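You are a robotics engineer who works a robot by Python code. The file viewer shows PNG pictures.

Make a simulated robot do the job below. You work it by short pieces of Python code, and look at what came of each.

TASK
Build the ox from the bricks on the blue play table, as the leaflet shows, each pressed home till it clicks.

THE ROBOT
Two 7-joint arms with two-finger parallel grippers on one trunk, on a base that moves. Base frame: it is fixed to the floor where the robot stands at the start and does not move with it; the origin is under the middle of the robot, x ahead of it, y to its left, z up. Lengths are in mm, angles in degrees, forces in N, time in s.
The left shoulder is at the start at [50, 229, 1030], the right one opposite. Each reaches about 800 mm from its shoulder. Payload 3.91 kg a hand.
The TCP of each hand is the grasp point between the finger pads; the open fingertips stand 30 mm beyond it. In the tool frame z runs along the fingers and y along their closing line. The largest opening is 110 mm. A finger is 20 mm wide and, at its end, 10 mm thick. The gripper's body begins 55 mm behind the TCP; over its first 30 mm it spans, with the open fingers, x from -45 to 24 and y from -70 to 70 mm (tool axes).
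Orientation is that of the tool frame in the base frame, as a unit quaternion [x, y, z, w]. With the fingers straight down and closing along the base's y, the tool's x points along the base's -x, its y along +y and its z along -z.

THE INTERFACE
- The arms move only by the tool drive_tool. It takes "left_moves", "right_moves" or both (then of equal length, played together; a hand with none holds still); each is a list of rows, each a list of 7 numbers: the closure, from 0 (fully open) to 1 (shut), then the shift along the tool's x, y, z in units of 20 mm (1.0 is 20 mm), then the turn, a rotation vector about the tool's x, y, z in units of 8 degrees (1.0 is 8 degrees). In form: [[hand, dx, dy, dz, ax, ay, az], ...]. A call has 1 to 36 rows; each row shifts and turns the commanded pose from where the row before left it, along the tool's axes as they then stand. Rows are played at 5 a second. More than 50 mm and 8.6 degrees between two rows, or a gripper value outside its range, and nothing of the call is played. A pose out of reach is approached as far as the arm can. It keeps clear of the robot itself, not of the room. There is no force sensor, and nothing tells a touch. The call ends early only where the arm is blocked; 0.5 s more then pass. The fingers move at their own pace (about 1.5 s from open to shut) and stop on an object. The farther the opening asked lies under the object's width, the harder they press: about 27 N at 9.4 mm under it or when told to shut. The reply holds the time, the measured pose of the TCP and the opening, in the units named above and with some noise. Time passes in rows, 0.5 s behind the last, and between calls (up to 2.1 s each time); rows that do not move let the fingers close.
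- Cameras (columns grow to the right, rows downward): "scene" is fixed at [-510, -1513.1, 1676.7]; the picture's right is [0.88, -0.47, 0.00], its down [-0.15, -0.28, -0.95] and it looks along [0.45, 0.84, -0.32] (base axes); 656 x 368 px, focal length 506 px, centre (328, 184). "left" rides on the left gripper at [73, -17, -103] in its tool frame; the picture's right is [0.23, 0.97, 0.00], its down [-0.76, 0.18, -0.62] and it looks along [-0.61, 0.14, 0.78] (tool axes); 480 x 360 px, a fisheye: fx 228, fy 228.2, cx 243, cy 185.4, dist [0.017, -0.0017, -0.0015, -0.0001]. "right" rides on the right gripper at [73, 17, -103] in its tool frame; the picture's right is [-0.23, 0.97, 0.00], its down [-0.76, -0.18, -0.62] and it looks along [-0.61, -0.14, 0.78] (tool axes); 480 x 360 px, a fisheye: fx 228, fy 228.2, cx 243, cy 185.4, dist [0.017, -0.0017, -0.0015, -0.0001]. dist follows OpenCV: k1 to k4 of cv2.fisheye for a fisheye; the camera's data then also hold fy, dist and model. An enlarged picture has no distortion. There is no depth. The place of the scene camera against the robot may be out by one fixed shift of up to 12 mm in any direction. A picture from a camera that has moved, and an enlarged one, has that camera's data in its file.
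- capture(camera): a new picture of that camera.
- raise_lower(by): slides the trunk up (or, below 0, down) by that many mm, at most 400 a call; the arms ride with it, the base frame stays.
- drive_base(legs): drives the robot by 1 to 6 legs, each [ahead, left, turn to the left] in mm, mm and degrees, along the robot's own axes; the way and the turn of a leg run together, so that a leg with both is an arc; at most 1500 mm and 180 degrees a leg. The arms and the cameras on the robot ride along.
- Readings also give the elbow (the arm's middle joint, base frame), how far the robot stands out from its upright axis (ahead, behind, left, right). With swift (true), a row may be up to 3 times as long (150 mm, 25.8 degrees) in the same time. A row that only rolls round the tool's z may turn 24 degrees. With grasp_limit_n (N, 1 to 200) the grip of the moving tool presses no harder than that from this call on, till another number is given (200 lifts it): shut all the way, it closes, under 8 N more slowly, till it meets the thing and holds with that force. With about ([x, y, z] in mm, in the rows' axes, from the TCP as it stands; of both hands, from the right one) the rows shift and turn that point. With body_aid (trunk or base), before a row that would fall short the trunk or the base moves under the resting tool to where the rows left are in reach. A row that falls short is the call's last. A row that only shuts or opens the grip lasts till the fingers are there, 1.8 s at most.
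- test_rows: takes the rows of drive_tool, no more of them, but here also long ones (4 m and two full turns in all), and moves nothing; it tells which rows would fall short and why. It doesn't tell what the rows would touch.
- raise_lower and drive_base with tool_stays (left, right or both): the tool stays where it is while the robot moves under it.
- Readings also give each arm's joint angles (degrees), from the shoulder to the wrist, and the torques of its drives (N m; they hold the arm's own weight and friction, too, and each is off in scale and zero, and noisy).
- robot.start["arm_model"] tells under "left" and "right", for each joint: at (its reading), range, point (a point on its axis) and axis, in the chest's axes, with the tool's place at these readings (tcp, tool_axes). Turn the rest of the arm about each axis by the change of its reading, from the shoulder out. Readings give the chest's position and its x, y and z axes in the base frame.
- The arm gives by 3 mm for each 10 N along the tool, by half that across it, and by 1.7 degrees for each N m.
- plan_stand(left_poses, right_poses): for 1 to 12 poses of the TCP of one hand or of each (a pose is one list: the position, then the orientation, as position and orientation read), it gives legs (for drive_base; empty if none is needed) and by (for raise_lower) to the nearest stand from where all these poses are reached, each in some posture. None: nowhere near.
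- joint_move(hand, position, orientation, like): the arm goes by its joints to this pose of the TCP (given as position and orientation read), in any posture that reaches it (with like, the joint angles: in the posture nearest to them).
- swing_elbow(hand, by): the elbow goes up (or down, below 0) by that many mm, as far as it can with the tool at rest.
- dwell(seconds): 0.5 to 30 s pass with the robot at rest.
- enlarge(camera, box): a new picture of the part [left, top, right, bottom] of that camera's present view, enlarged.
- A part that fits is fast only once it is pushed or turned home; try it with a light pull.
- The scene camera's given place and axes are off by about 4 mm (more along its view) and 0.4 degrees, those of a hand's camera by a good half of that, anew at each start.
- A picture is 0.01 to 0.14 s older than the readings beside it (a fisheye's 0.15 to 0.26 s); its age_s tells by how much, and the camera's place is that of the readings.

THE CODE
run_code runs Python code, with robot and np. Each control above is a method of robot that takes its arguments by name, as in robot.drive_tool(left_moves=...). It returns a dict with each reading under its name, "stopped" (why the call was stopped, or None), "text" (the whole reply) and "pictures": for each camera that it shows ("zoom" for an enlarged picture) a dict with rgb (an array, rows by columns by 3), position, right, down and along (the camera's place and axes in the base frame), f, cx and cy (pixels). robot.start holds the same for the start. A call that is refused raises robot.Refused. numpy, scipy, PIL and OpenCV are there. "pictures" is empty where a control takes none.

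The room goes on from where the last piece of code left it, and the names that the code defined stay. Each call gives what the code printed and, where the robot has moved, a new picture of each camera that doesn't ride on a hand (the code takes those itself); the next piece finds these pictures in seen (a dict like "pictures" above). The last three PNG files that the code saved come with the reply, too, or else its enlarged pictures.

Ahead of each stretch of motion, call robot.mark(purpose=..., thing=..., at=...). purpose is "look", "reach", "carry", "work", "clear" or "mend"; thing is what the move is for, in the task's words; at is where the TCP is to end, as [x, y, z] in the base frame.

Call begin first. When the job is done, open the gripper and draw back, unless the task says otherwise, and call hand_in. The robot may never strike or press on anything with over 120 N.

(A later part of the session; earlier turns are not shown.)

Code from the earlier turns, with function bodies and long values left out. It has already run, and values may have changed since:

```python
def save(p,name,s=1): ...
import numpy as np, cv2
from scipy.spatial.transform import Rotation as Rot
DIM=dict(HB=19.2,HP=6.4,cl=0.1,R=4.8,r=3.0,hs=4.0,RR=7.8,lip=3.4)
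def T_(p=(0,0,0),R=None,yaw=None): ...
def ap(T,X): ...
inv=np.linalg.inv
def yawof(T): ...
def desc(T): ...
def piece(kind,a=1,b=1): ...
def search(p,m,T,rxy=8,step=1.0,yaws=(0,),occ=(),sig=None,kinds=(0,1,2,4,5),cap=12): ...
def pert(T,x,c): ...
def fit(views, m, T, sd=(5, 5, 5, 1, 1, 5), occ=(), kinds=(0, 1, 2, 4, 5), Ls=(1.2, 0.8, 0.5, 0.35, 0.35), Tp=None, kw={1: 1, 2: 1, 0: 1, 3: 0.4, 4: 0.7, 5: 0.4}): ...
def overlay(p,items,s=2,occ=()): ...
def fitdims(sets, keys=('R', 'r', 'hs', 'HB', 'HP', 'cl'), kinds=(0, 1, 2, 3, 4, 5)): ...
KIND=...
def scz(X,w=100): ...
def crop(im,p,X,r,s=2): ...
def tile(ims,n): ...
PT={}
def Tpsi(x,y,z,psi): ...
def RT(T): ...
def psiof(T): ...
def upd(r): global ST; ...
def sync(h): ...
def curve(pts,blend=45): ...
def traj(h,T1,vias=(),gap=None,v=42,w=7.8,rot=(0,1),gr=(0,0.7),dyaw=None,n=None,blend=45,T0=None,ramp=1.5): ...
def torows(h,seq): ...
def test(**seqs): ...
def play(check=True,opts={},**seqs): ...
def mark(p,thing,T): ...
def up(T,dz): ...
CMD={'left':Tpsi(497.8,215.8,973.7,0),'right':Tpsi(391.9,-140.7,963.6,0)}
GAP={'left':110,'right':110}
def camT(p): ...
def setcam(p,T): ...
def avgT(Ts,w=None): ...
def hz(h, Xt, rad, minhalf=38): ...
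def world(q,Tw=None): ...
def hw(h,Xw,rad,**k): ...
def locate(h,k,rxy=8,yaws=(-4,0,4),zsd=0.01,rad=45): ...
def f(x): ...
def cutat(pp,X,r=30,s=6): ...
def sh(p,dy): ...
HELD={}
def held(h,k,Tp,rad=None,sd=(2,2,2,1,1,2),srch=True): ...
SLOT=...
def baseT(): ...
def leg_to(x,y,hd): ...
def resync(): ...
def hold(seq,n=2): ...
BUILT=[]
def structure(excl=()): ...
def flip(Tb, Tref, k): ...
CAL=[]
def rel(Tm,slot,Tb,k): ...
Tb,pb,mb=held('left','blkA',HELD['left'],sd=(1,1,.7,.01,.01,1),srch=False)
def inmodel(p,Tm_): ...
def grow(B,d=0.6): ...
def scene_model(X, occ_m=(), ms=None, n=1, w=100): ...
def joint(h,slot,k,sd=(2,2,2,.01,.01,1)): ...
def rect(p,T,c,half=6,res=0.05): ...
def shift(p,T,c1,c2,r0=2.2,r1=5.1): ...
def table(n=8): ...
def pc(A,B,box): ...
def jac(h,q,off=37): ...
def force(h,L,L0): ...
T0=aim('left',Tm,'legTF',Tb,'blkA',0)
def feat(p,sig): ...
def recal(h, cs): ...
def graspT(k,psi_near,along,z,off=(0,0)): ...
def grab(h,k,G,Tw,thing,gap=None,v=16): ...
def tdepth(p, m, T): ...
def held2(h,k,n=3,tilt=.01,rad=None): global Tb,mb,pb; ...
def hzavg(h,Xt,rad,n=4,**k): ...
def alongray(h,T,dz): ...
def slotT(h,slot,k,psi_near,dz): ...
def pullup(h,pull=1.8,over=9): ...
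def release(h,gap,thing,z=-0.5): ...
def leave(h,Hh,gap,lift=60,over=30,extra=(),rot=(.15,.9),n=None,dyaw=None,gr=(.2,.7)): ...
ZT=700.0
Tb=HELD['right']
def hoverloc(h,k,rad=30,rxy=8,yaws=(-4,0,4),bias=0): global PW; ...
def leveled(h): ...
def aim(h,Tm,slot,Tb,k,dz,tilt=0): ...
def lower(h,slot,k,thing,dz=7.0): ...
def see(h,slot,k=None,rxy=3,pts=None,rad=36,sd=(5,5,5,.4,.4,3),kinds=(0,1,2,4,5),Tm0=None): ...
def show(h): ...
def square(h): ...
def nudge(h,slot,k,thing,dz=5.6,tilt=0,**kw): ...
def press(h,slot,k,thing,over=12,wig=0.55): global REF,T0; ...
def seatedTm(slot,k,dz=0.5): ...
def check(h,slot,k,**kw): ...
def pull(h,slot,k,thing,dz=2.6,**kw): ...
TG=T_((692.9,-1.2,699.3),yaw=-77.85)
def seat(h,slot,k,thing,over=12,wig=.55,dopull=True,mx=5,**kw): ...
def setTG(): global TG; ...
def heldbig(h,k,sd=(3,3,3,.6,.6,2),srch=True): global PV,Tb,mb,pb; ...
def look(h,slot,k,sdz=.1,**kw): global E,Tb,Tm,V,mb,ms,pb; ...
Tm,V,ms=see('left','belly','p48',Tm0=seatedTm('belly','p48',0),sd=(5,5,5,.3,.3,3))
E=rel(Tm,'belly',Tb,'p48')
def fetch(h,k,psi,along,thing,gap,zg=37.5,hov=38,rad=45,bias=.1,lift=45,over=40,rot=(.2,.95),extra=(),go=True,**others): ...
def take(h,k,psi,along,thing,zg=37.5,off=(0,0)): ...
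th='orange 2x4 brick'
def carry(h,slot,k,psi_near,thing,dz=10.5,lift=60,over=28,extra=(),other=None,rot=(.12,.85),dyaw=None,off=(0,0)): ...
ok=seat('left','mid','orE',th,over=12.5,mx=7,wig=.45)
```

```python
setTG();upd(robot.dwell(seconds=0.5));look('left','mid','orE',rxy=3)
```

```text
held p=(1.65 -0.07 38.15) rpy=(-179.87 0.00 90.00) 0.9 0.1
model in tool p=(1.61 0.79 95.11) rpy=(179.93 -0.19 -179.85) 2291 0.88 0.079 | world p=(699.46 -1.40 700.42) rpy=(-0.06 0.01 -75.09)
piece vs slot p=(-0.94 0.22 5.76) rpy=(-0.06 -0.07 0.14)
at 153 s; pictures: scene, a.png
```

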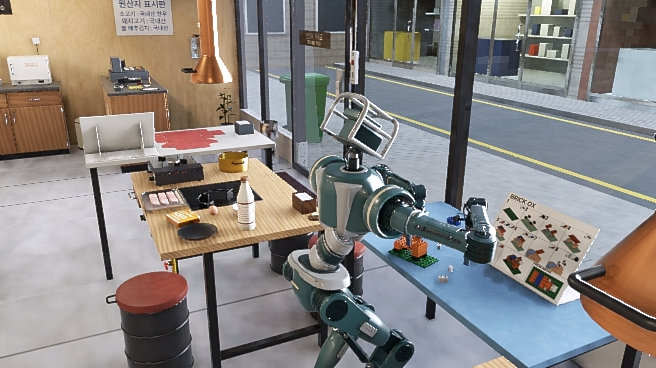

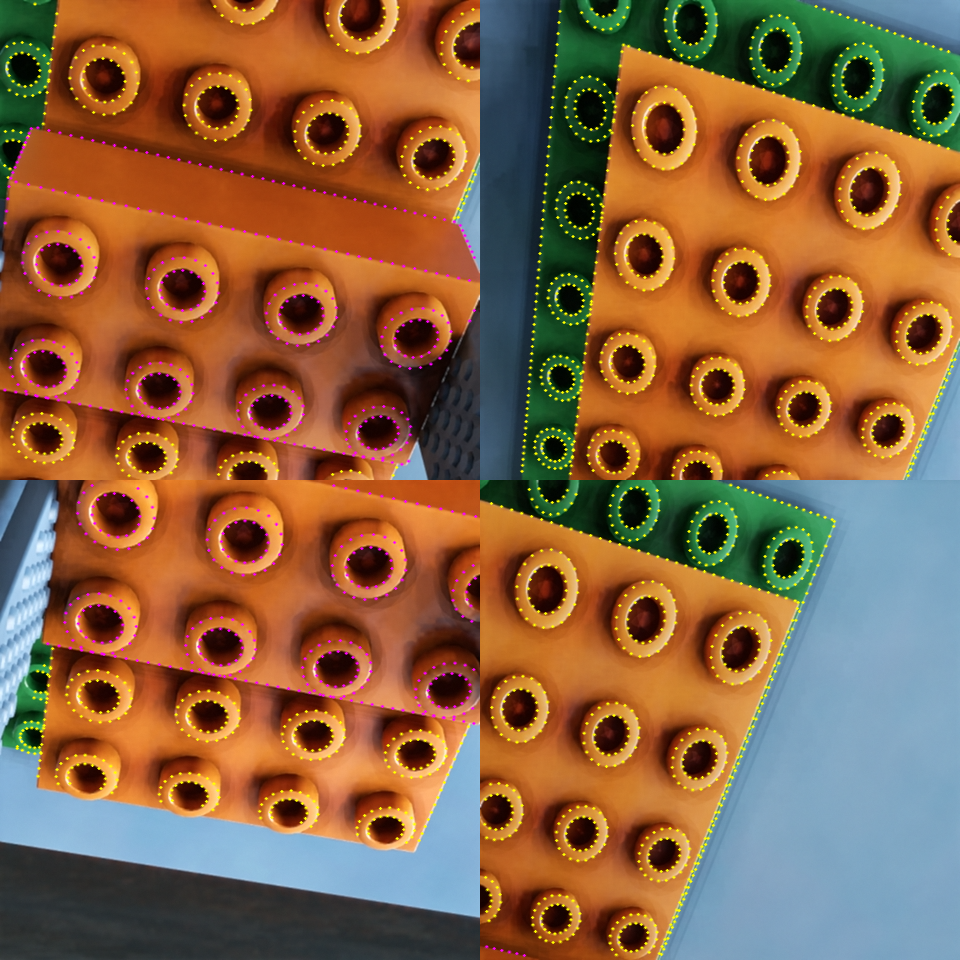

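```python
GAIN=[0.8]
def aim(h,Tm,slot,Tb,k,dz,tilt=0):
    Ts=Tm@SLOT[slot];Tb=flip(Tb,Ts,k);e=(inv(Ts)@Tb)[:2,3];n=np.linalg.norm(e)
    Ts=Ts@T_((*(e/max(n,1e-6)*min((1-GAIN[0])*n,0.45)),dz))
    rv=Rot.from_matrix((Ts@inv(Tb))[:3,:3]).as_rotvec();rv[:2]*=tilt
    D=T_(R=Rot.from_rotvec(rv));D[:3,3]=Ts[:3,3]-D[:3,:3]@Tb[:3,3]
    return CMD[h]@D
press('left','mid','orE',th,over=12.5,wig=.55);check('left','mid','orE')
if E[2,3]<.8: pull('left','mid','orE',th,dz=3)
```

```text
left t=156.2 at [701.1  -3.1 789. ] psi -75.5 err [ 2.1 -0.8 12.6] gap 62.7 q [ 78  16 -88 114  78 -93  22]
force [-0.12  2.69 24.88]
held p=(1.58 0.02 37.89) rpy=(-179.87 0.00 89.89) 0.9 0.08
model in tool p=(2.32 -0.41 88.92) rpy=(179.69 -0.48 179.95) 2140 0.89 0.084 | world p=(700.62 -1.56 699.67) rpy=(-0.02 -0.02 -75.42)
piece vs slot p=(0.16 -0.31 -0.16) rpy=(-0.35 -0.31 0.06)
left t=157.3 at [700.4  -2.7 791.6] psi -75.5 err [ 1.4 -0.4 -0.3] gap 62.5 q [ 78  16 -87 114  79 -94  22]
held p=(1.61 -0.01 37.74) rpy=(-179.87 0.00 89.92) 0.9 0.08
model in tool p=(2.26 -0.39 88.80) rpy=(179.75 -0.39 179.94) 2145 0.89 0.083 | world p=(699.31 -0.63 703.76) rpy=(-0.35 0.33 -75.45)
piece vs slot p=(0.16 -0.31 -0.13) rpy=(-0.26 -0.25 0.02)
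PULL: hand rose 2.6, model rose 4.1, gap -0.13
at 157 s; pictures: scene, a.png
```

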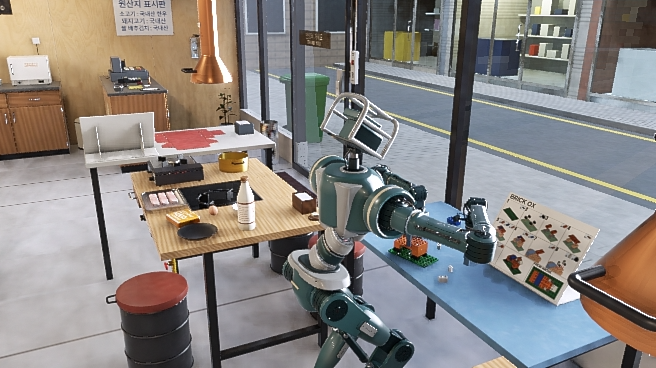

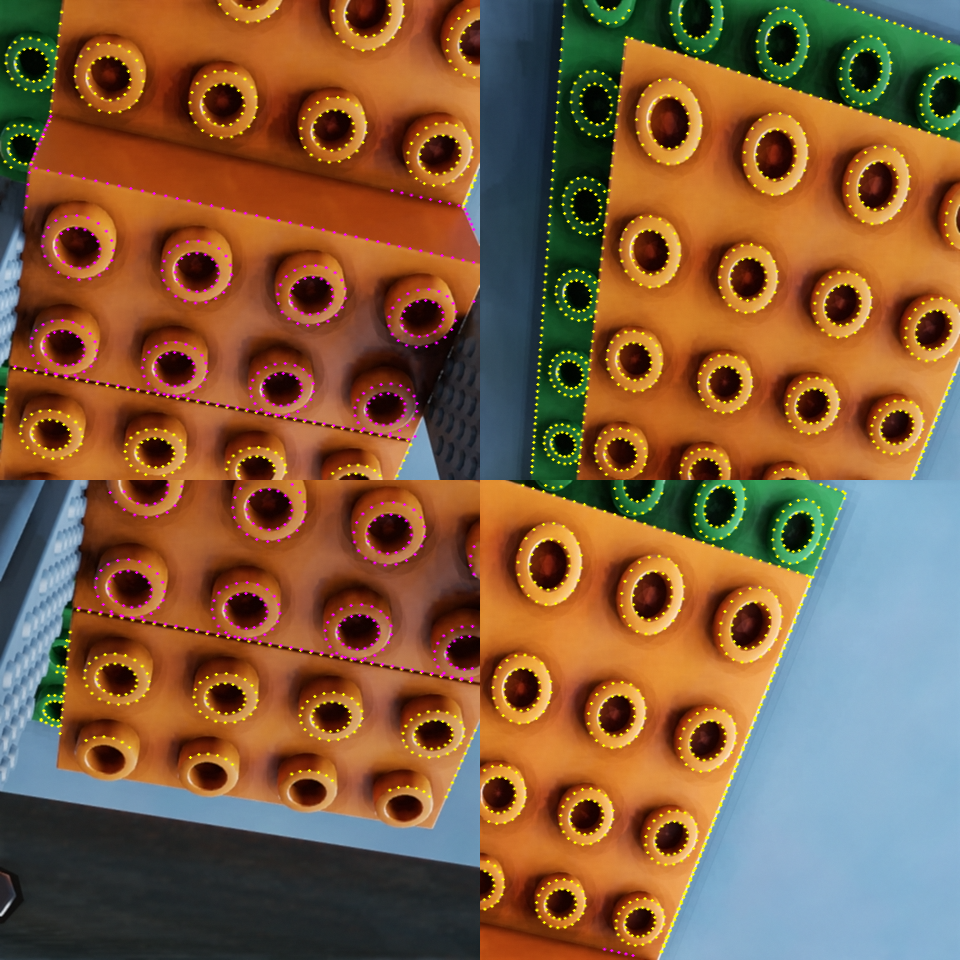

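```python
release('left',88,th,z=0);BUILT.append(('orE','mid'))
Tm,V,ms=see('left','mid',Tm0=Tm);setTG()
def leave(h,Hh,gap,lift=60,over=30,extra=(),rot=(.15,.9),n=None,dyaw=None,gr=(.2,.7),slow=(4,11,21)):
    pre=[(up(CMD[h],z),GAP[h]) for z in slow];T0_=pre[-1][0] if pre else CMD[h]
    c=CMD[h][:3,3];d=Hh[:3,3]-c;d[2]=0;d/=np.linalg.norm(d)
    return pre+traj(h,Hh,vias=[c+[0,0,lift],*extra,Hh[:3,3]-12*d+[0,0,over]],gap=gap,rot=rot,gr=gr,blend=30,n=n and n-len(pre),dyaw=dyaw,T0=T0_)
S1=T_((462,-22,0))
G=graspT('blue',0,True,ZT+37.5);Hh=up(G,40);Hpre=baseT()@inv(S1)@Hh;print(desc(Hpre),leg_to(462,-22,0))
th='blue 2x4 brick';mark('reach',th,G)
play(left=leave('left',Hpre,88,lift=60,over=45,rot=(.1,.95)))
upd(robot.drive_base(legs=[leg_to(462,-22,0)]));resync();print(desc(baseT()));show('left');show('right')
g=hoverloc('left','blue',rad=50,rxy=12,bias=.1)
sv=scene_model(np.array([0,0,40.]));
```

```text
left t=158.2 at [700.   -2.5 789.2] psi -75.5 err [ 1.  -0.2  0.3] gap 87.7 q [ 78  16 -88 114  79 -94  22]
model in tool p=(1.69 0.23 89.30) rpy=(-179.91 -0.06 179.72) 3297 0.87 0.088 | world p=(699.10 -0.68 699.78) rpy=(-0.06 0.06 -75.16)
p=(1001.68 212.58 777.50) rpy=(-180.00 0.00 -177.55) [89.91949356685218, -21.61908130982502, 0.10313229174076934]
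left t=161.9 at [1002.4  212.5  776.5] psi 2.5 err [ 0.7 -0.1 -1. ] gap 87.7 q [ 80  19 -80  42  79 -88  25]
p=(461.50 -21.70 0.00) rpy=(0.00 0.00 0.02)
left t=163.2 at [1092.2  192.1  776.5] psi 2.6 err [0. 0. 0.] gap 87.7 q [ 80  19 -80  42  79 -88  25]
right t=163.2 at [ 824.1 -311.6  831. ] psi -70.4 err [0. 0. 0.] gap 50.1 q [ 77  71 -77 124 -93  93 -57]
left blue p=(1091.28 193.41 700.00) rpy=(0.00 -0.00 -87.61) 0.48 0.68 0.124
p=(1091.83 193.60 698.57) rpy=(0.00 0.00 -87.68) {'n': 472, 'good': 0.87, 'rms': 0.085, 'sd': array([0.1 , 0.05, 0.23, 0.01, 0.01, 0.1 ])} moved [ 0.6  1.6 -1.9]
scene model p=(702.95 -0.91 699.30) rpy=(-0.00 0.00 -75.35) {'n': 3916, 'good': 0.57, 'rms': 0.389, 'sd': array([0.07, 0.08, 0.01, 0.01, 0.01, 0.07])}
at 163 s; pictures: scene, b.png
```

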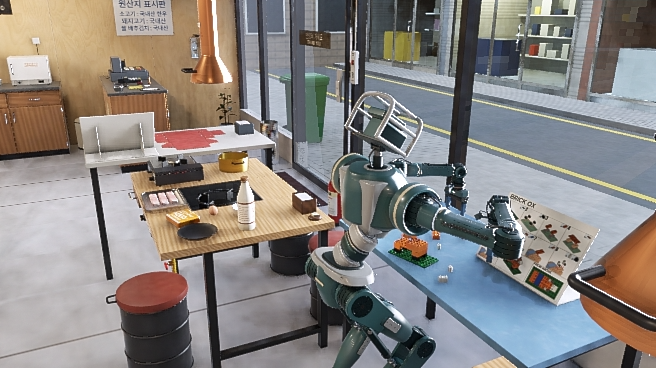

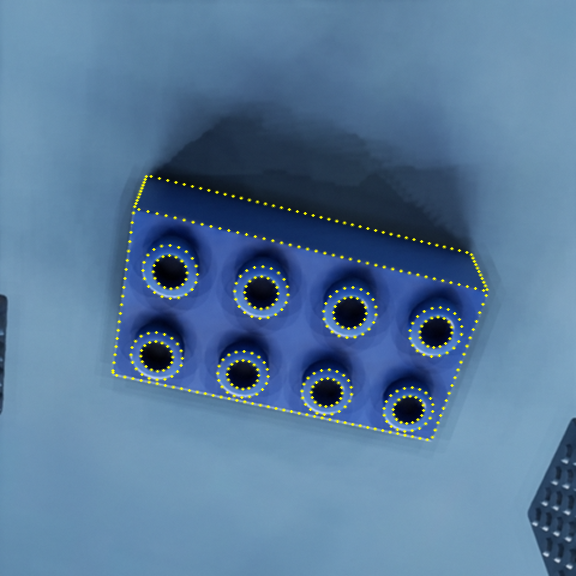

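```python
take('left','blue',0,True,th)
S3=T_((414,0,0))
T1=slotT('left','blue','blue',-75,10.5);T1[:3,3]+=TG[:3,:3]@[-4,0,0]
Tmid=baseT()@inv(S3)@Tpsi(T1[0,3]+12,T1[1,3]+10,T1[2,3]+45,psiof(T1));print(desc(Tmid))
mark('carry',th,up(T1,-10.5));c=CMD['left'][:3,3]
play(left=traj('left',Tmid,vias=[c+[-4,0,80]],rot=(.1,1),blend=35))
upd(robot.drive_base(legs=[leg_to(414,0,0)]));resync();print(desc(baseT()));show('left')
look('left','blue','blue',rxy=6)
```

```text
left t=165.6 at [1092.2  192.8  735.9] psi 2.6 err [ 0.7 -0.4  0.1] gap 62.5 q [ 77  17 -80  38  77 -84  23]
held (edges) p=(0.09 -0.13 36.79) rpy=(180.00 -0.00 -89.87) {'n': 441, 'good': 0.89, 'rms': 0.078, 'sd': array([0.09, 0.03, 0.14, 0.01, 0.01, 0.08])}
held (studs 8) p=(0.13 -0.14 36.71) rpy=(180.00 -0.00 -89.87)
pitch 0.08048396352229244
held (edges) p=(0.03 -0.14 36.87) rpy=(-179.92 -0.00 -89.86) {'n': 441, 'good': 0.88, 'rms': 0.079, 'sd': array([0.09, 0.04, 0.14, 0.01, 0.01, 0.08])}
held (studs 8) p=(0.09 -0.15 36.77) rpy=(-179.92 -0.00 -89.86)
p=(749.74 22.46 842.82) rpy=(180.00 0.00 105.01)
left t=168.6 at [748.8  22.5 844.5] psi -75.0 err [-0.9  0.   1.7] gap 62.5 q [  80   24  -80  128   86 -100   29]
p=(414.70 -0.60 0.00) rpy=(0.00 0.00 0.02)
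left t=169.8 at [701.   43.4 843.9] psi -75.0 err [0. 0. 0.] gap 62.5 q [  80   24  -80  128   86 -100   29]
held p=(0.03 -0.04 36.81) rpy=(-179.92 -0.00 -89.84) 0.89 0.085
model in tool p=(-43.77 -13.25 144.04) rpy=(179.93 0.24 -179.86) 2879 0.79 0.086 | world p=(700.01 -1.22 699.81) rpy=(-0.10 0.01 -75.17)
piece vs slot p=(12.97 11.38 56.23) rpy=(0.16 -0.07 -0.02)
at 170 s; pictures: scene, a.png
```

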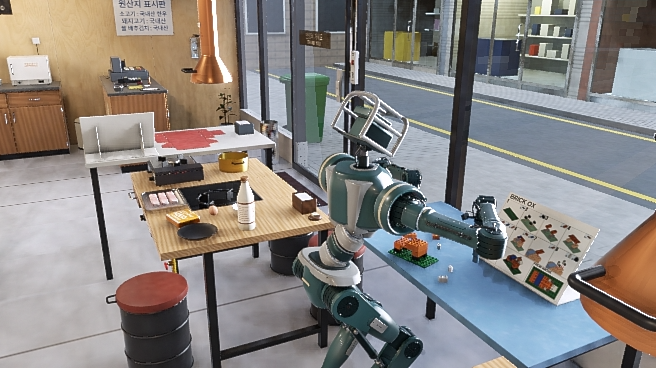

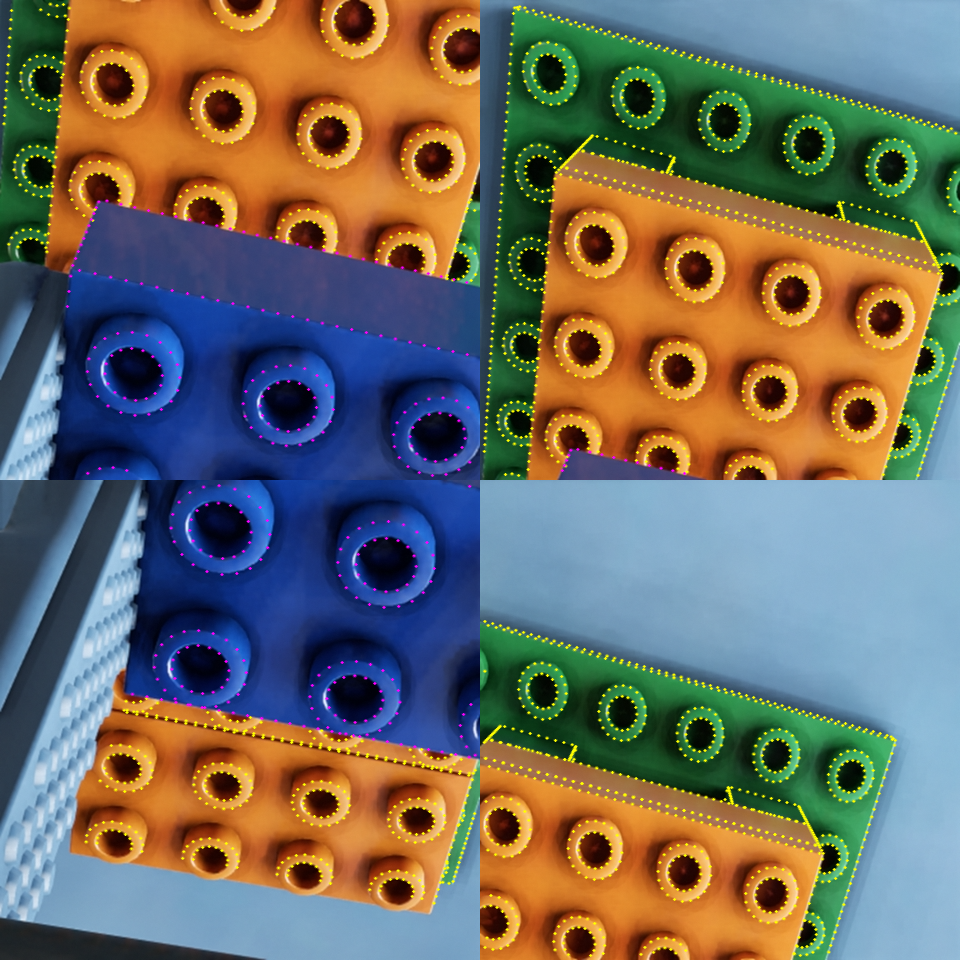

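```python
setTG()
def descend(h,slot,k,thing,dz=9,off=(0,0),**kw):
    g=GAIN[0];GAIN[0]=1;T1=aim(h,Tm,slot,Tb,k,dz,tilt=.7);GAIN[0]=g;T1[:3,3]+=TG[:3,:3]@np.r_[off,0];d=CMD[h][2,3]-T1[2,3];mark('carry',thing,up(T1,-dz))
    play(**{h:hold(traj(h,T1,vias=[T1[:3,3]+[0,0,d*.62]],rot=(0,.6),v=18,blend=12),1)});look(h,slot,k,Tm0=inv(inv(CAL[-1]['cmd'])@CMD[h])@Tm,**kw)
def seat(h,slot,k,thing,over=12.5,wig=.55,dopull=True,mx=7,tol=1.0,**kw):
    if np.abs(E[:2,3]).max()>mx or E[2,3]<5.2: print('NOT PRESSED');return False
    nudge(h,slot,k,thing,tilt=.8,dz=min(E[2,3]-.5,6.0 if np.linalg.norm(E[:2,3])<3 else 6.5),**kw)
    if np.linalg.norm(E[:2,3])>tol or abs(yawof(E))>.7: nudge(h,slot,k,thing,dz=5.5,**kw)
    if np.linalg.norm(E[:2,3])>tol or abs(yawof(E))>.7: print('NOT PRESSED');return False
    press(h,slot,k,thing,over=over,wig=wig);check(h,slot,k,**kw)
    if E[2,3]>.8: print('NOT HOME');return False
    if dopull: pull(h,slot,k,thing,dz=2.8,**kw)
    return E[2,3]<.8
descend('left','blue','blue',th,dz=9.5,off=(-2.8,0))
ok=seat('left','blue','blue',th);print(ok)
```

```text
left t=171.0 at [692.4  33.1 797. ] psi -75.0 err [ 1.7  1.4 -0.2] gap 62.5 q [ 75  22 -87 128  78 -97  30]
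held p=(0.03 -0.06 36.80) rpy=(-179.92 -0.00 -89.82) 0.89 0.087
model in tool p=(-35.69 -0.35 99.53) rpy=(179.97 0.28 -179.89) 2530 0.82 0.086 | world p=(700.91 -1.30 697.36) rpy=(-0.08 -0.06 -75.12)
piece vs slot p=(0.19 3.42 11.71) rpy=(0.20 -0.03 -0.06)
left t=172.0 at [691.7  29.2 792.1] psi -75.0 err [0.4 0.4 0.1] gap 62.5 q [ 75  21 -87 127  77 -96  30]
held p=(0.04 -0.05 36.80) rpy=(-179.92 -0.00 -89.82) 0.88 0.088
model in tool p=(-32.37 -0.34 92.87) rpy=(179.94 0.23 -179.89) 2177 0.82 0.085 | world p=(699.68 -1.22 699.55) rpy=(-0.05 -0.04 -75.09)
piece vs slot p=(0.17 0.18 5.00) rpy=(0.15 -0.06 -0.08)
left t=174.5 at [692.3  29.1 787.2] psi -75.0 err [ 1.1  0.5 12.7] gap 62.3 q [ 74  22 -88 127  76 -96  30]
force [-0.68  1.14 26.66]
held p=(0.02 -0.05 36.60) rpy=(-179.92 -0.00 -89.83) 0.94 0.074
model in tool p=(-31.45 -0.32 87.82) rpy=(179.85 -0.28 -179.84) 2189 0.82 0.087 | world p=(700.17 -1.23 699.67) rpy=(0.02 0.03 -75.26)
piece vs slot p=(0.04 -0.28 -0.14) rpy=(-0.36 -0.15 -0.01)
left t=175.7 at [691.5  28.6 788.8] psi -75.0 err [ 0.3  0.  -1. ] gap 62.6 q [ 74  21 -87 127  76 -96  30]
held p=(0.01 -0.04 36.37) rpy=(-179.92 0.00 -89.92) 0.93 0.073
model in tool p=(-31.33 -0.36 87.64) rpy=(179.81 -0.37 -179.87) 2191 0.83 0.086 | world p=(698.54 -1.05 701.76) rpy=(-0.45 0.33 -75.21)
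piece vs slot p=(0.07 -0.32 -0.13) rpy=(-0.46 -0.19 0.05)
PULL: hand rose 1.6, model rose 2.3, gap -0.13
True
at 176 s; pictures: scene, a.png
```

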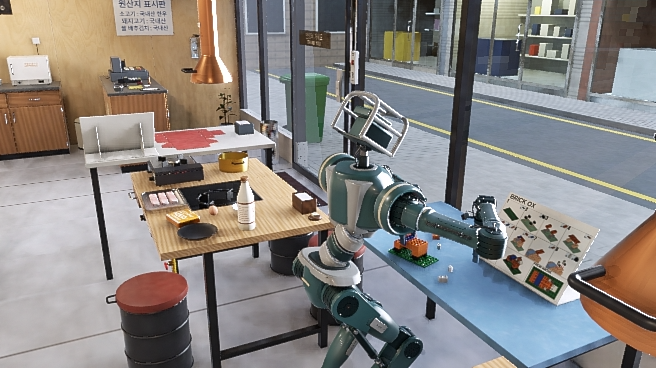

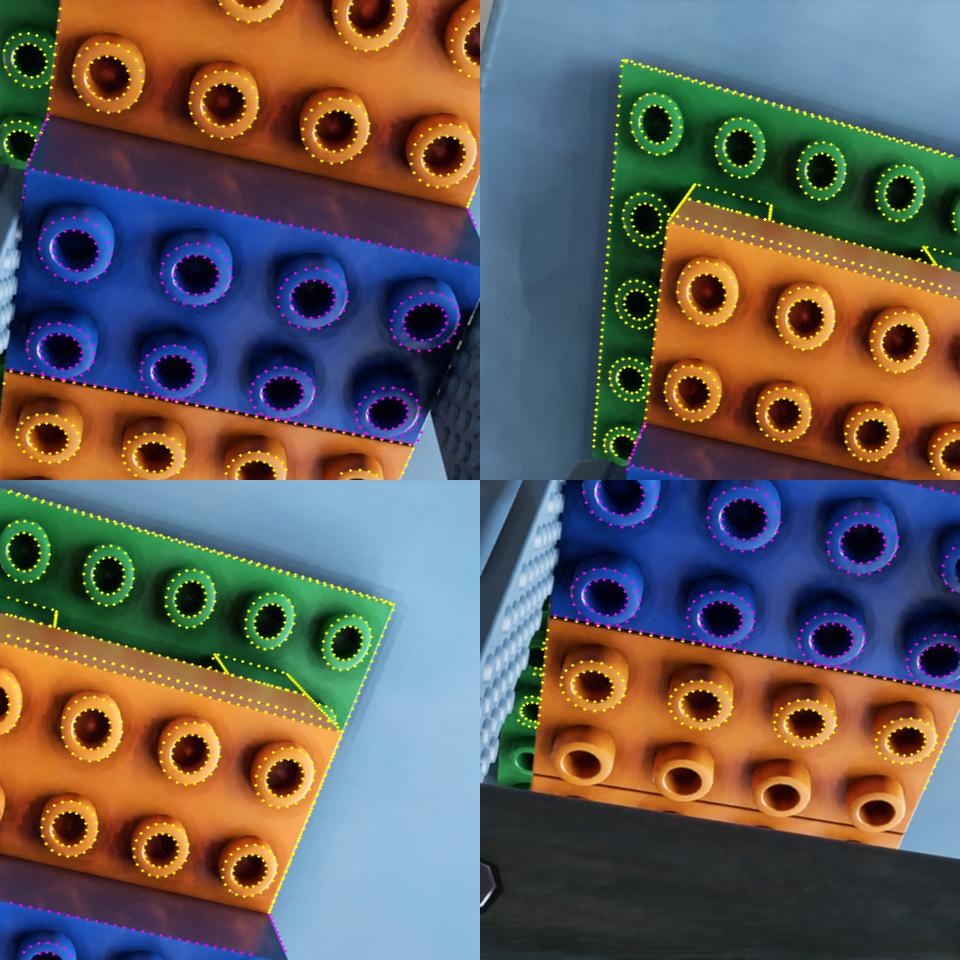

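```python
release('left',88,th,z=0);BUILT.append(('blue','blue'))
Tm,V,ms=see('left','blue',Tm0=Tm);setTG()
th='orange 2x4 slope'
fetch('left','slope',-110,False,th,88,lift=50,over=55,go=False,rot=(.15,.85))
p=hw('left',PT['slope'][:3,3]+[0,0,10],42);print(fitdims([([p],KIND['slope'],PT['slope'],())],keys=('lip',),kinds=(0,1,2,4,5)))
save(overlay(p,[(piece(*KIND['slope']),PT['slope'])],s=2),'b.png')
```

```text
left t=176.7 at [693.9  27.8 788.4] psi -75.0 err [ 2.7 -0.8  1.4] gap 87.5 q [ 74  21 -88 127  76 -96  30]
model in tool p=(-31.19 0.04 87.67) rpy=(-179.82 -0.02 -179.89) 3315 0.82 0.095 | world p=(700.95 -1.99 700.44) rpy=(-0.03 0.04 -75.12)
left t=179.4 at [803.3 159.9 776.4] psi -110.4 err [0.7 0.5 0.9] gap 87.5 q [ 73  46 -83 117  78 -91 -40]
left slope p=(801.18 162.49 700.00) rpy=(0.00 -0.00 69.50) 0.52 0.73 0.112
p=(801.22 162.59 700.23) rpy=(0.00 0.00 69.51) {'n': 357, 'good': 0.75, 'rms': 0.111, 'sd': array([0.06, 0.12, 0.26, 0.01, 0.01, 0.12])} moved [-1.4  3.2 -0.3]
{'lip': (np.float64(3.14), np.float64(0.2))}
at 179 s; pictures: scene, b.png
```

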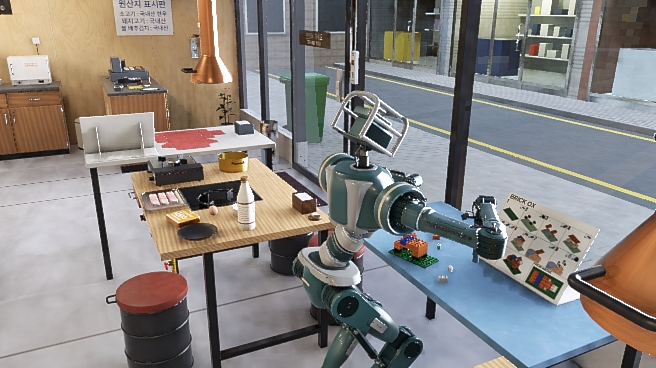

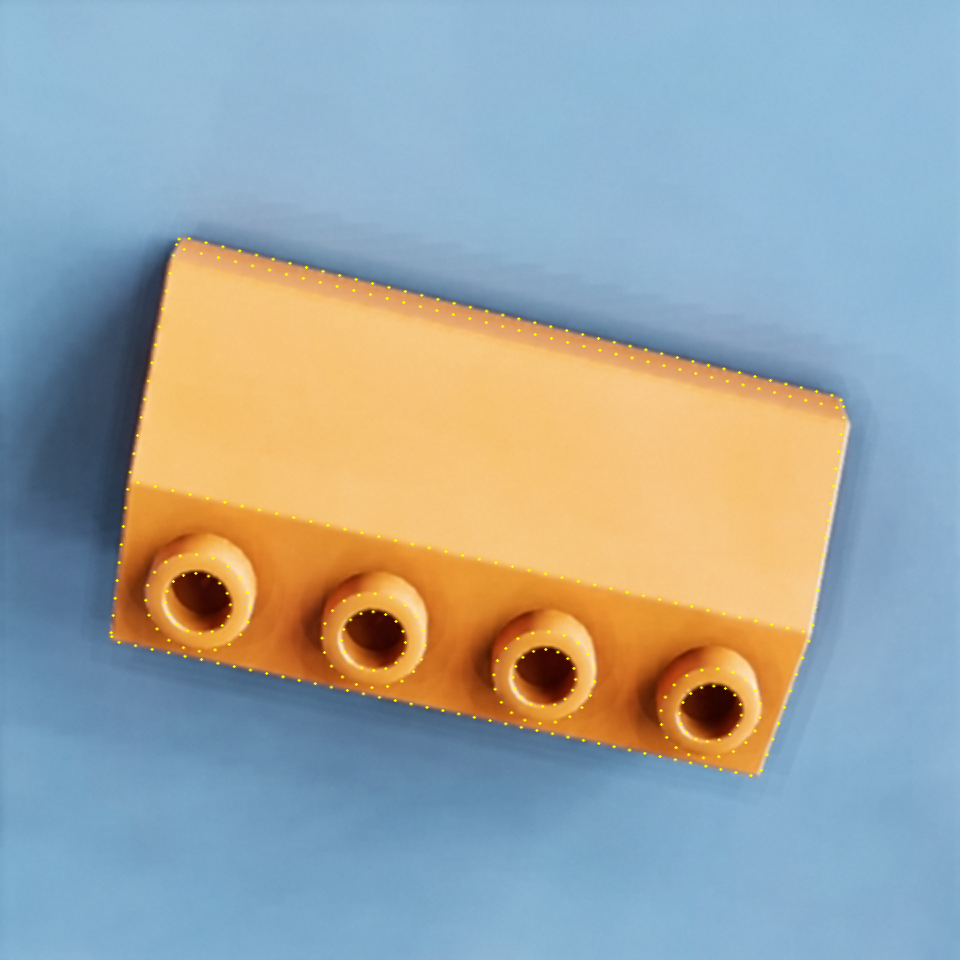

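```python
DIM['lip']=6.4
for it in range(2):
    d=fitdims([([p],KIND['slope'],PT['slope'],())],keys=('lip',),kinds=(0,1,2,4,5));print(d);DIM['lip']=float(d['lip'][0])
hoverloc('left','slope',rad=42,rxy=2,bias=.1)
take('left','slope',-110,False,th,zg=35.5)
carry('left','rump','slope',-75,th,dz=10.5,lift=92,over=40,off=(-4,0),rot=(.15,.8))
look('left','rump','slope',rxy=5)
```

```text
{'lip': (np.float64(6.83), np.float64(0.15))}
{'lip': (np.float64(6.88), np.float64(0.13))}
left slope p=(801.18 162.55 700.00) rpy=(0.00 0.00 69.47) 0.55 0.82 0.102
p=(801.17 162.52 699.93) rpy=(0.00 0.00 69.49) {'n': 357, 'good': 0.84, 'rms': 0.102, 'sd': array([0.05, 0.1 , 0.22, 0.01, 0.01, 0.11])} moved [-0.1 -0.1 -0.4]
left t=181.9 at [801.6 162.3 734.3] psi -110.8 err [1.1 0.2 0.6] gap 63.0 q [ 70  46 -87 116  73 -86 -41]
held (edges) p=(0.27 -0.12 34.69) rpy=(180.00 -0.00 -0.07) {'n': 323, 'good': 0.88, 'rms': 0.094, 'sd': array([0.1 , 0.05, 0.17, 0.01, 0.01, 0.1 ])}
held (studs 4) p=(0.29 -0.13 34.67) rpy=(180.00 -0.00 -0.07)
pitch 0.03525551454013704
held (edges) p=(0.28 -0.12 34.68) rpy=(180.00 -0.04 -0.07) {'n': 323, 'good': 0.88, 'rms': 0.094, 'sd': array([0.1 , 0.05, 0.17, 0.01, 0.01, 0.1 ])}
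held (studs 4) p=(0.29 -0.13 34.66) rpy=(180.00 -0.04 -0.07)
left t=184.3 at [684.6  63.  795.1] psi -75.3 err [ 0.9 -0.5 -0.6] gap 63.0 q [ 74  28 -86 133  78 -97  28]
held p=(0.18 -0.09 34.66) rpy=(180.00 -0.04 -0.10) 0.8 0.1
model in tool p=(-67.47 -0.84 96.60) rpy=(-179.75 0.32 179.86) 2150 0.84 0.098 | world p=(700.28 -1.16 698.90) rpy=(0.06 0.05 -75.13)
piece vs slot p=(3.30 -1.19 11.11) rpy=(0.25 -0.29 -0.04)
at 184 s; pictures: scene, b.png, a.png
```

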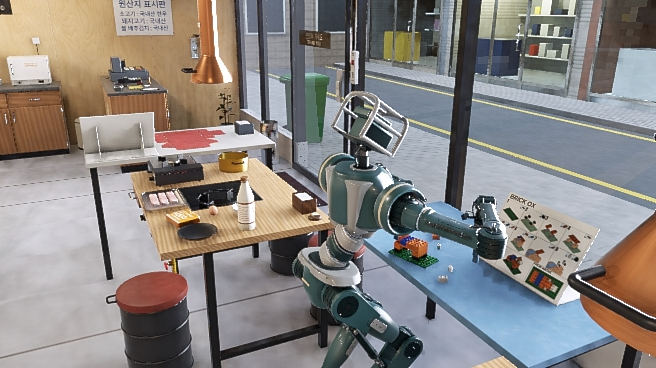

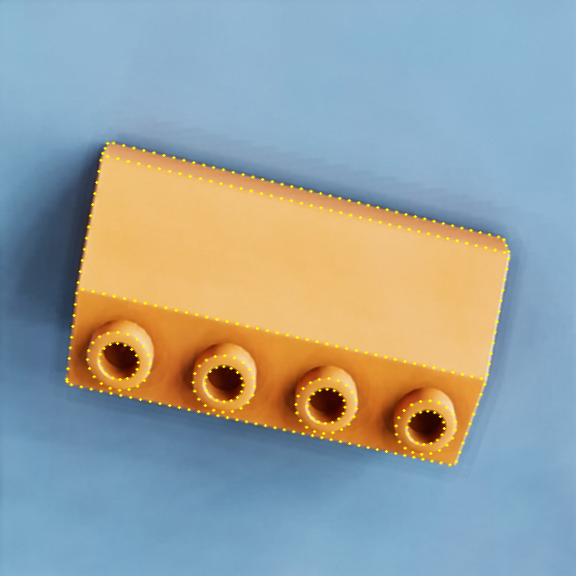

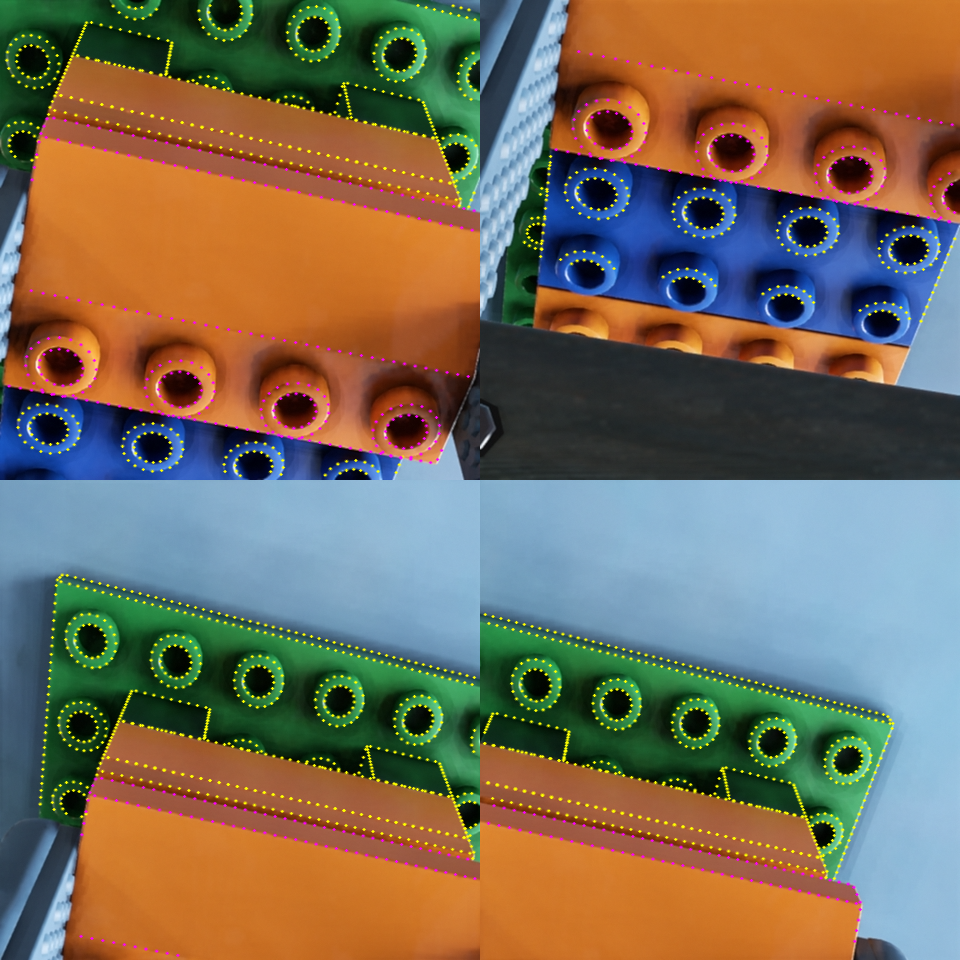

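```python
ok=seat('left','rump','slope',th);print(ok)
ps_=scz(ap(TG,[0,0,40]),w=70);save(ps_,'a.png',1.5)
```

```text
left t=185.2 at [683.4  60.8 791.4] psi -75.3 err [0.1 0.3 0.3] gap 63.0 q [ 74  28 -87 133  76 -97  29]
held p=(0.17 -0.09 34.66) rpy=(180.00 -0.04 -0.11) 0.8 0.101
model in tool p=(-64.51 -0.29 92.23) rpy=(179.86 -0.07 179.92) 2149 0.83 0.103 | world p=(700.01 -1.07 699.06) rpy=(-0.04 0.08 -75.25)
piece vs slot p=(0.75 -0.16 6.29) rpy=(-0.14 0.11 0.03)
left t=187.9 at [685.2  60.1 784.8] psi -75.4 err [ 1.9  0.2 12.5] gap 63.4 q [ 73  28 -87 132  75 -96  28]
force [-0.05  1.05 22.48]
held p=(0.53 -0.14 33.53) rpy=(180.00 -0.04 -0.13) 0.4 0.142
model in tool p=(-63.71 -1.00 86.18) rpy=(179.69 -0.03 179.83) 2003 0.84 0.096 | world p=(700.61 -1.21 699.01) rpy=(-0.02 -0.15 -75.20)
piece vs slot p=(0.26 -0.78 1.42) rpy=(-0.31 0.06 -0.05)
NOT HOME
False
at 188 s; pictures: scene, a.png
```

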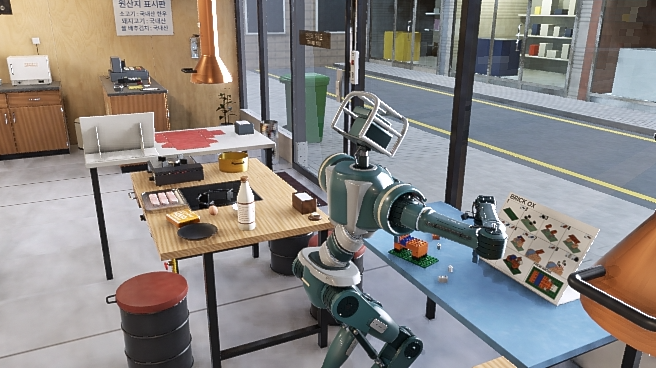

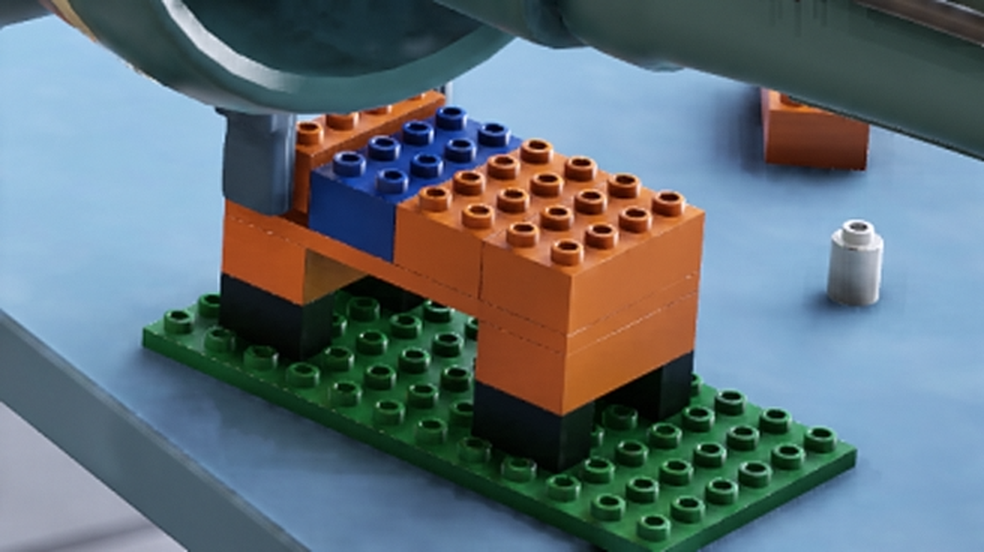

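```python
def refit(h,k,dzs=np.arange(-8,1.1,1),tilt=1.0):
    global Tb,pb,mb
    mb=piece(*KIND[k]);T=HELD[h];ext=np.abs(mb.P[:,:2]).max();pb=hzavg(h,ap(T,[0,0,mb.H]),ext+7,n=2);best=(-1,None)
    for dz in dzs:
        T1=T.copy();T1[2,3]+=dz;T1,s=search(pb,mb,T1,rxy=2,step=.4)
        if s>best[0]: best=(s,T1)
    T=best[1]
    for it in range(3): T,q=fit([pb],mb,T,sd=(2,2,2,tilt,tilt,.01 if len(KIND[k])==1 else 1))
    print('refit',desc(T),q);Tb=HELD[h]=T
refit('left','slope');Tm,V,ms=see('left','rump','slope',Tm0=Tm,sd=(5,5,5,1,1,3));E=rel(Tm,'rump',Tb,'slope')
save(overlay(pb,[(ms,Tm),(mb,Tb)],s=2),'a.png')
```

```text
refit p=(0.25 -0.18 31.11) rpy=(-179.49 -0.79 0.05) {'n': 325, 'good': 0.82, 'rms': 0.087, 'sd': array([0.14, 0.13, 0.19, 0.39, 0.35, 0.26])}
model in tool p=(-63.71 -0.99 86.45) rpy=(179.67 -0.20 179.83) 2126 0.81 0.104 | world p=(700.63 -1.21 698.74) rpy=(-0.05 0.02 -75.20)
piece vs slot p=(0.16 -0.68 3.93) rpy=(0.18 0.99 -0.22)
at 188 s; pictures: a.png
```

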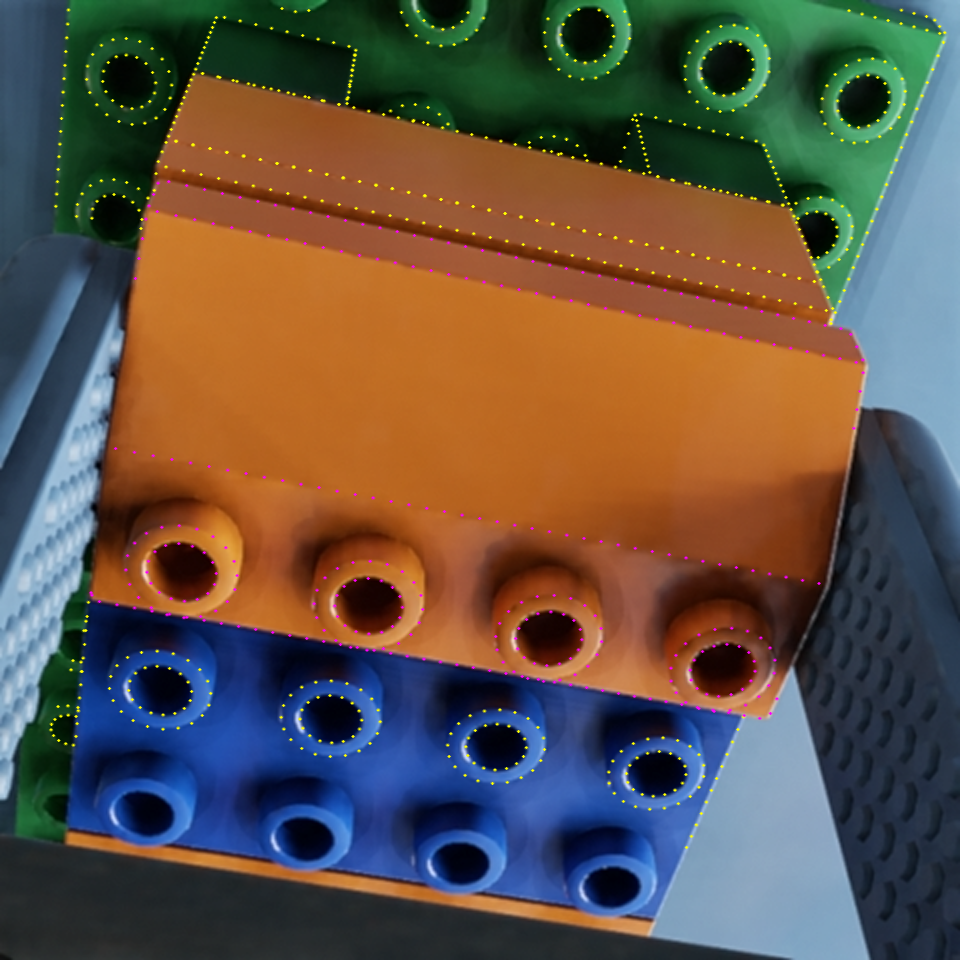

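```python
Tn=up(T0,-3.55);Tn[:3,3]+=(TG@SLOT['rump'])[:3,:3]@[-0.1,0.6,0]
mark('mend',th,Tn)
play(left=[(up(T0,-7),0),(up(T0,-2),0),(up(T0,1),0),(up(Tn,5.0),0),(up(Tn,5.0),0)],check=False)
refit('left','slope',dzs=(0,),tilt=.3);look('left','rump','slope',Tm0=Tm@T_((0,0,-1)))
```

```text
left t=189.0 at [686.1  60.6 786.1] psi -75.2 err [ 3.3  1.  -0.1] gap 62.7 q [ 73  28 -87 132  75 -96  28]
refit p=(0.42 -0.13 29.88) rpy=(-179.52 -0.83 0.04) {'n': 322, 'good': 0.83, 'rms': 0.081, 'sd': array([0.13, 0.09, 0.18, 0.25, 0.23, 0.18])}
held p=(0.43 -0.14 29.90) rpy=(-179.52 -0.83 0.04) 0.84 0.086
model in tool p=(-64.19 -1.31 86.41) rpy=(179.83 -0.13 179.84) 2105 0.79 0.102 | world p=(701.23 -1.75 699.72) rpy=(-0.10 0.12 -75.08)
piece vs slot p=(0.74 -1.18 5.17) rpy=(0.31 0.96 -0.19)
at 189 s; pictures: scene, a.png
```

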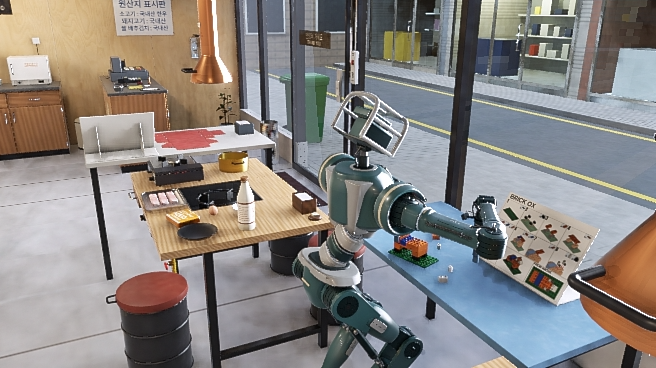

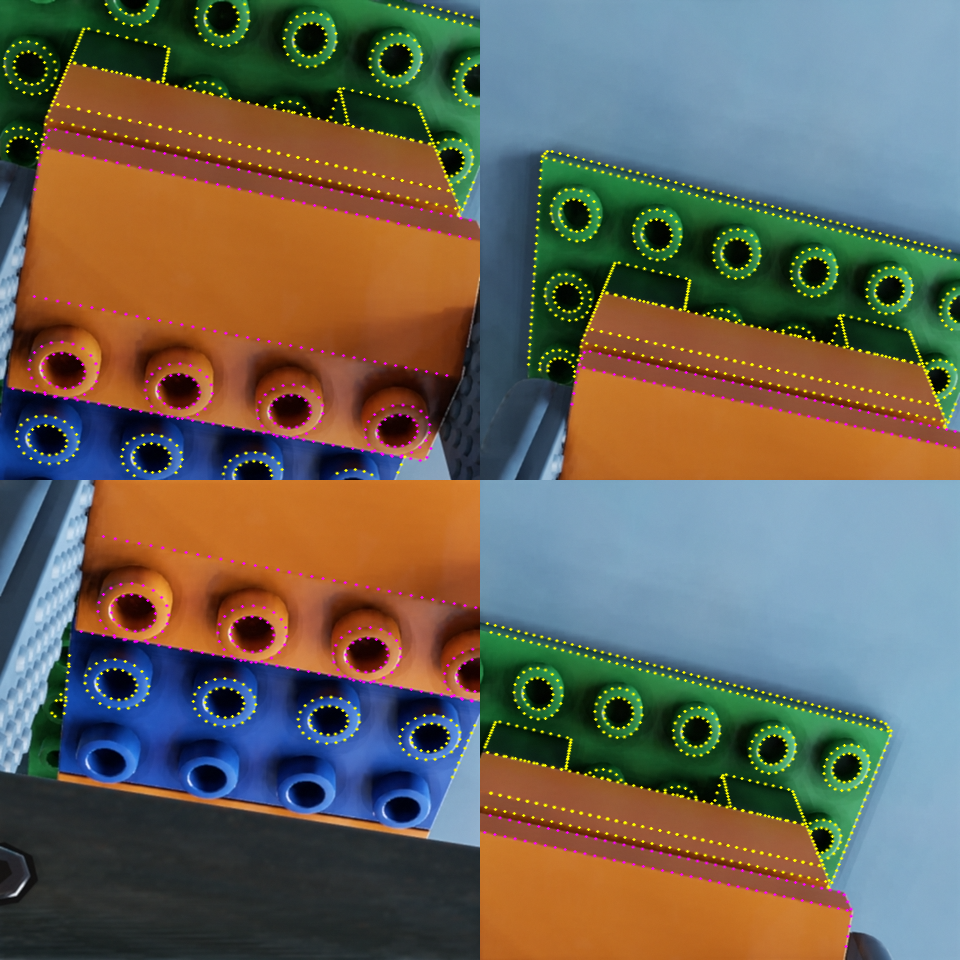

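```python
P=HELD['left'];HELD['left']=pert(P,np.r_[0,0,0,-0.25,0.45,0],ap(P,[0,0,18]));print(desc(HELD['left']))
look('left','rump','slope',Tm0=Tm,sdz=1);HELD['left']=Tb
mark('mend',th,CMD['left'])
T1=aim('left',Tm,'rump',Tb,'slope',5.1);play(left=[(T1,0)]*2,check=False);look('left','rump','slope',Tm0=inv(inv(CAL[-1]['cmd'])@CMD['left'])@Tm)
```

```text
p=(0.56 -0.05 29.89) rpy=(-179.77 -0.38 0.04)
held p=(0.50 -0.02 29.95) rpy=(-179.77 -0.38 -0.11) 0.82 0.093
model in tool p=(-64.22 -1.24 86.32) rpy=(179.90 -0.09 179.84) 2098 0.8 0.105 | world p=(701.31 -1.76 699.81) rpy=(-0.03 0.08 -75.08)
piece vs slot p=(0.80 -1.30 5.07) rpy=(0.13 0.47 -0.05)
left t=189.6 at [683.9  59.6 787.2] psi -75.3 err [1.9 0.9 0.9] gap 62.7 q [ 73  28 -87 133  75 -97  29]
held p=(0.52 -0.11 29.97) rpy=(-179.77 -0.38 -0.13) 0.82 0.095
model in tool p=(-64.11 0.32 87.31) rpy=(179.81 -0.12 179.87) 2150 0.77 0.107 | world p=(700.50 -2.16 699.76) rpy=(-0.16 0.12 -75.18)
piece vs slot p=(0.75 0.47 5.99) rpy=(0.04 0.50 0.00)
at 190 s; pictures: scene, a.png
```

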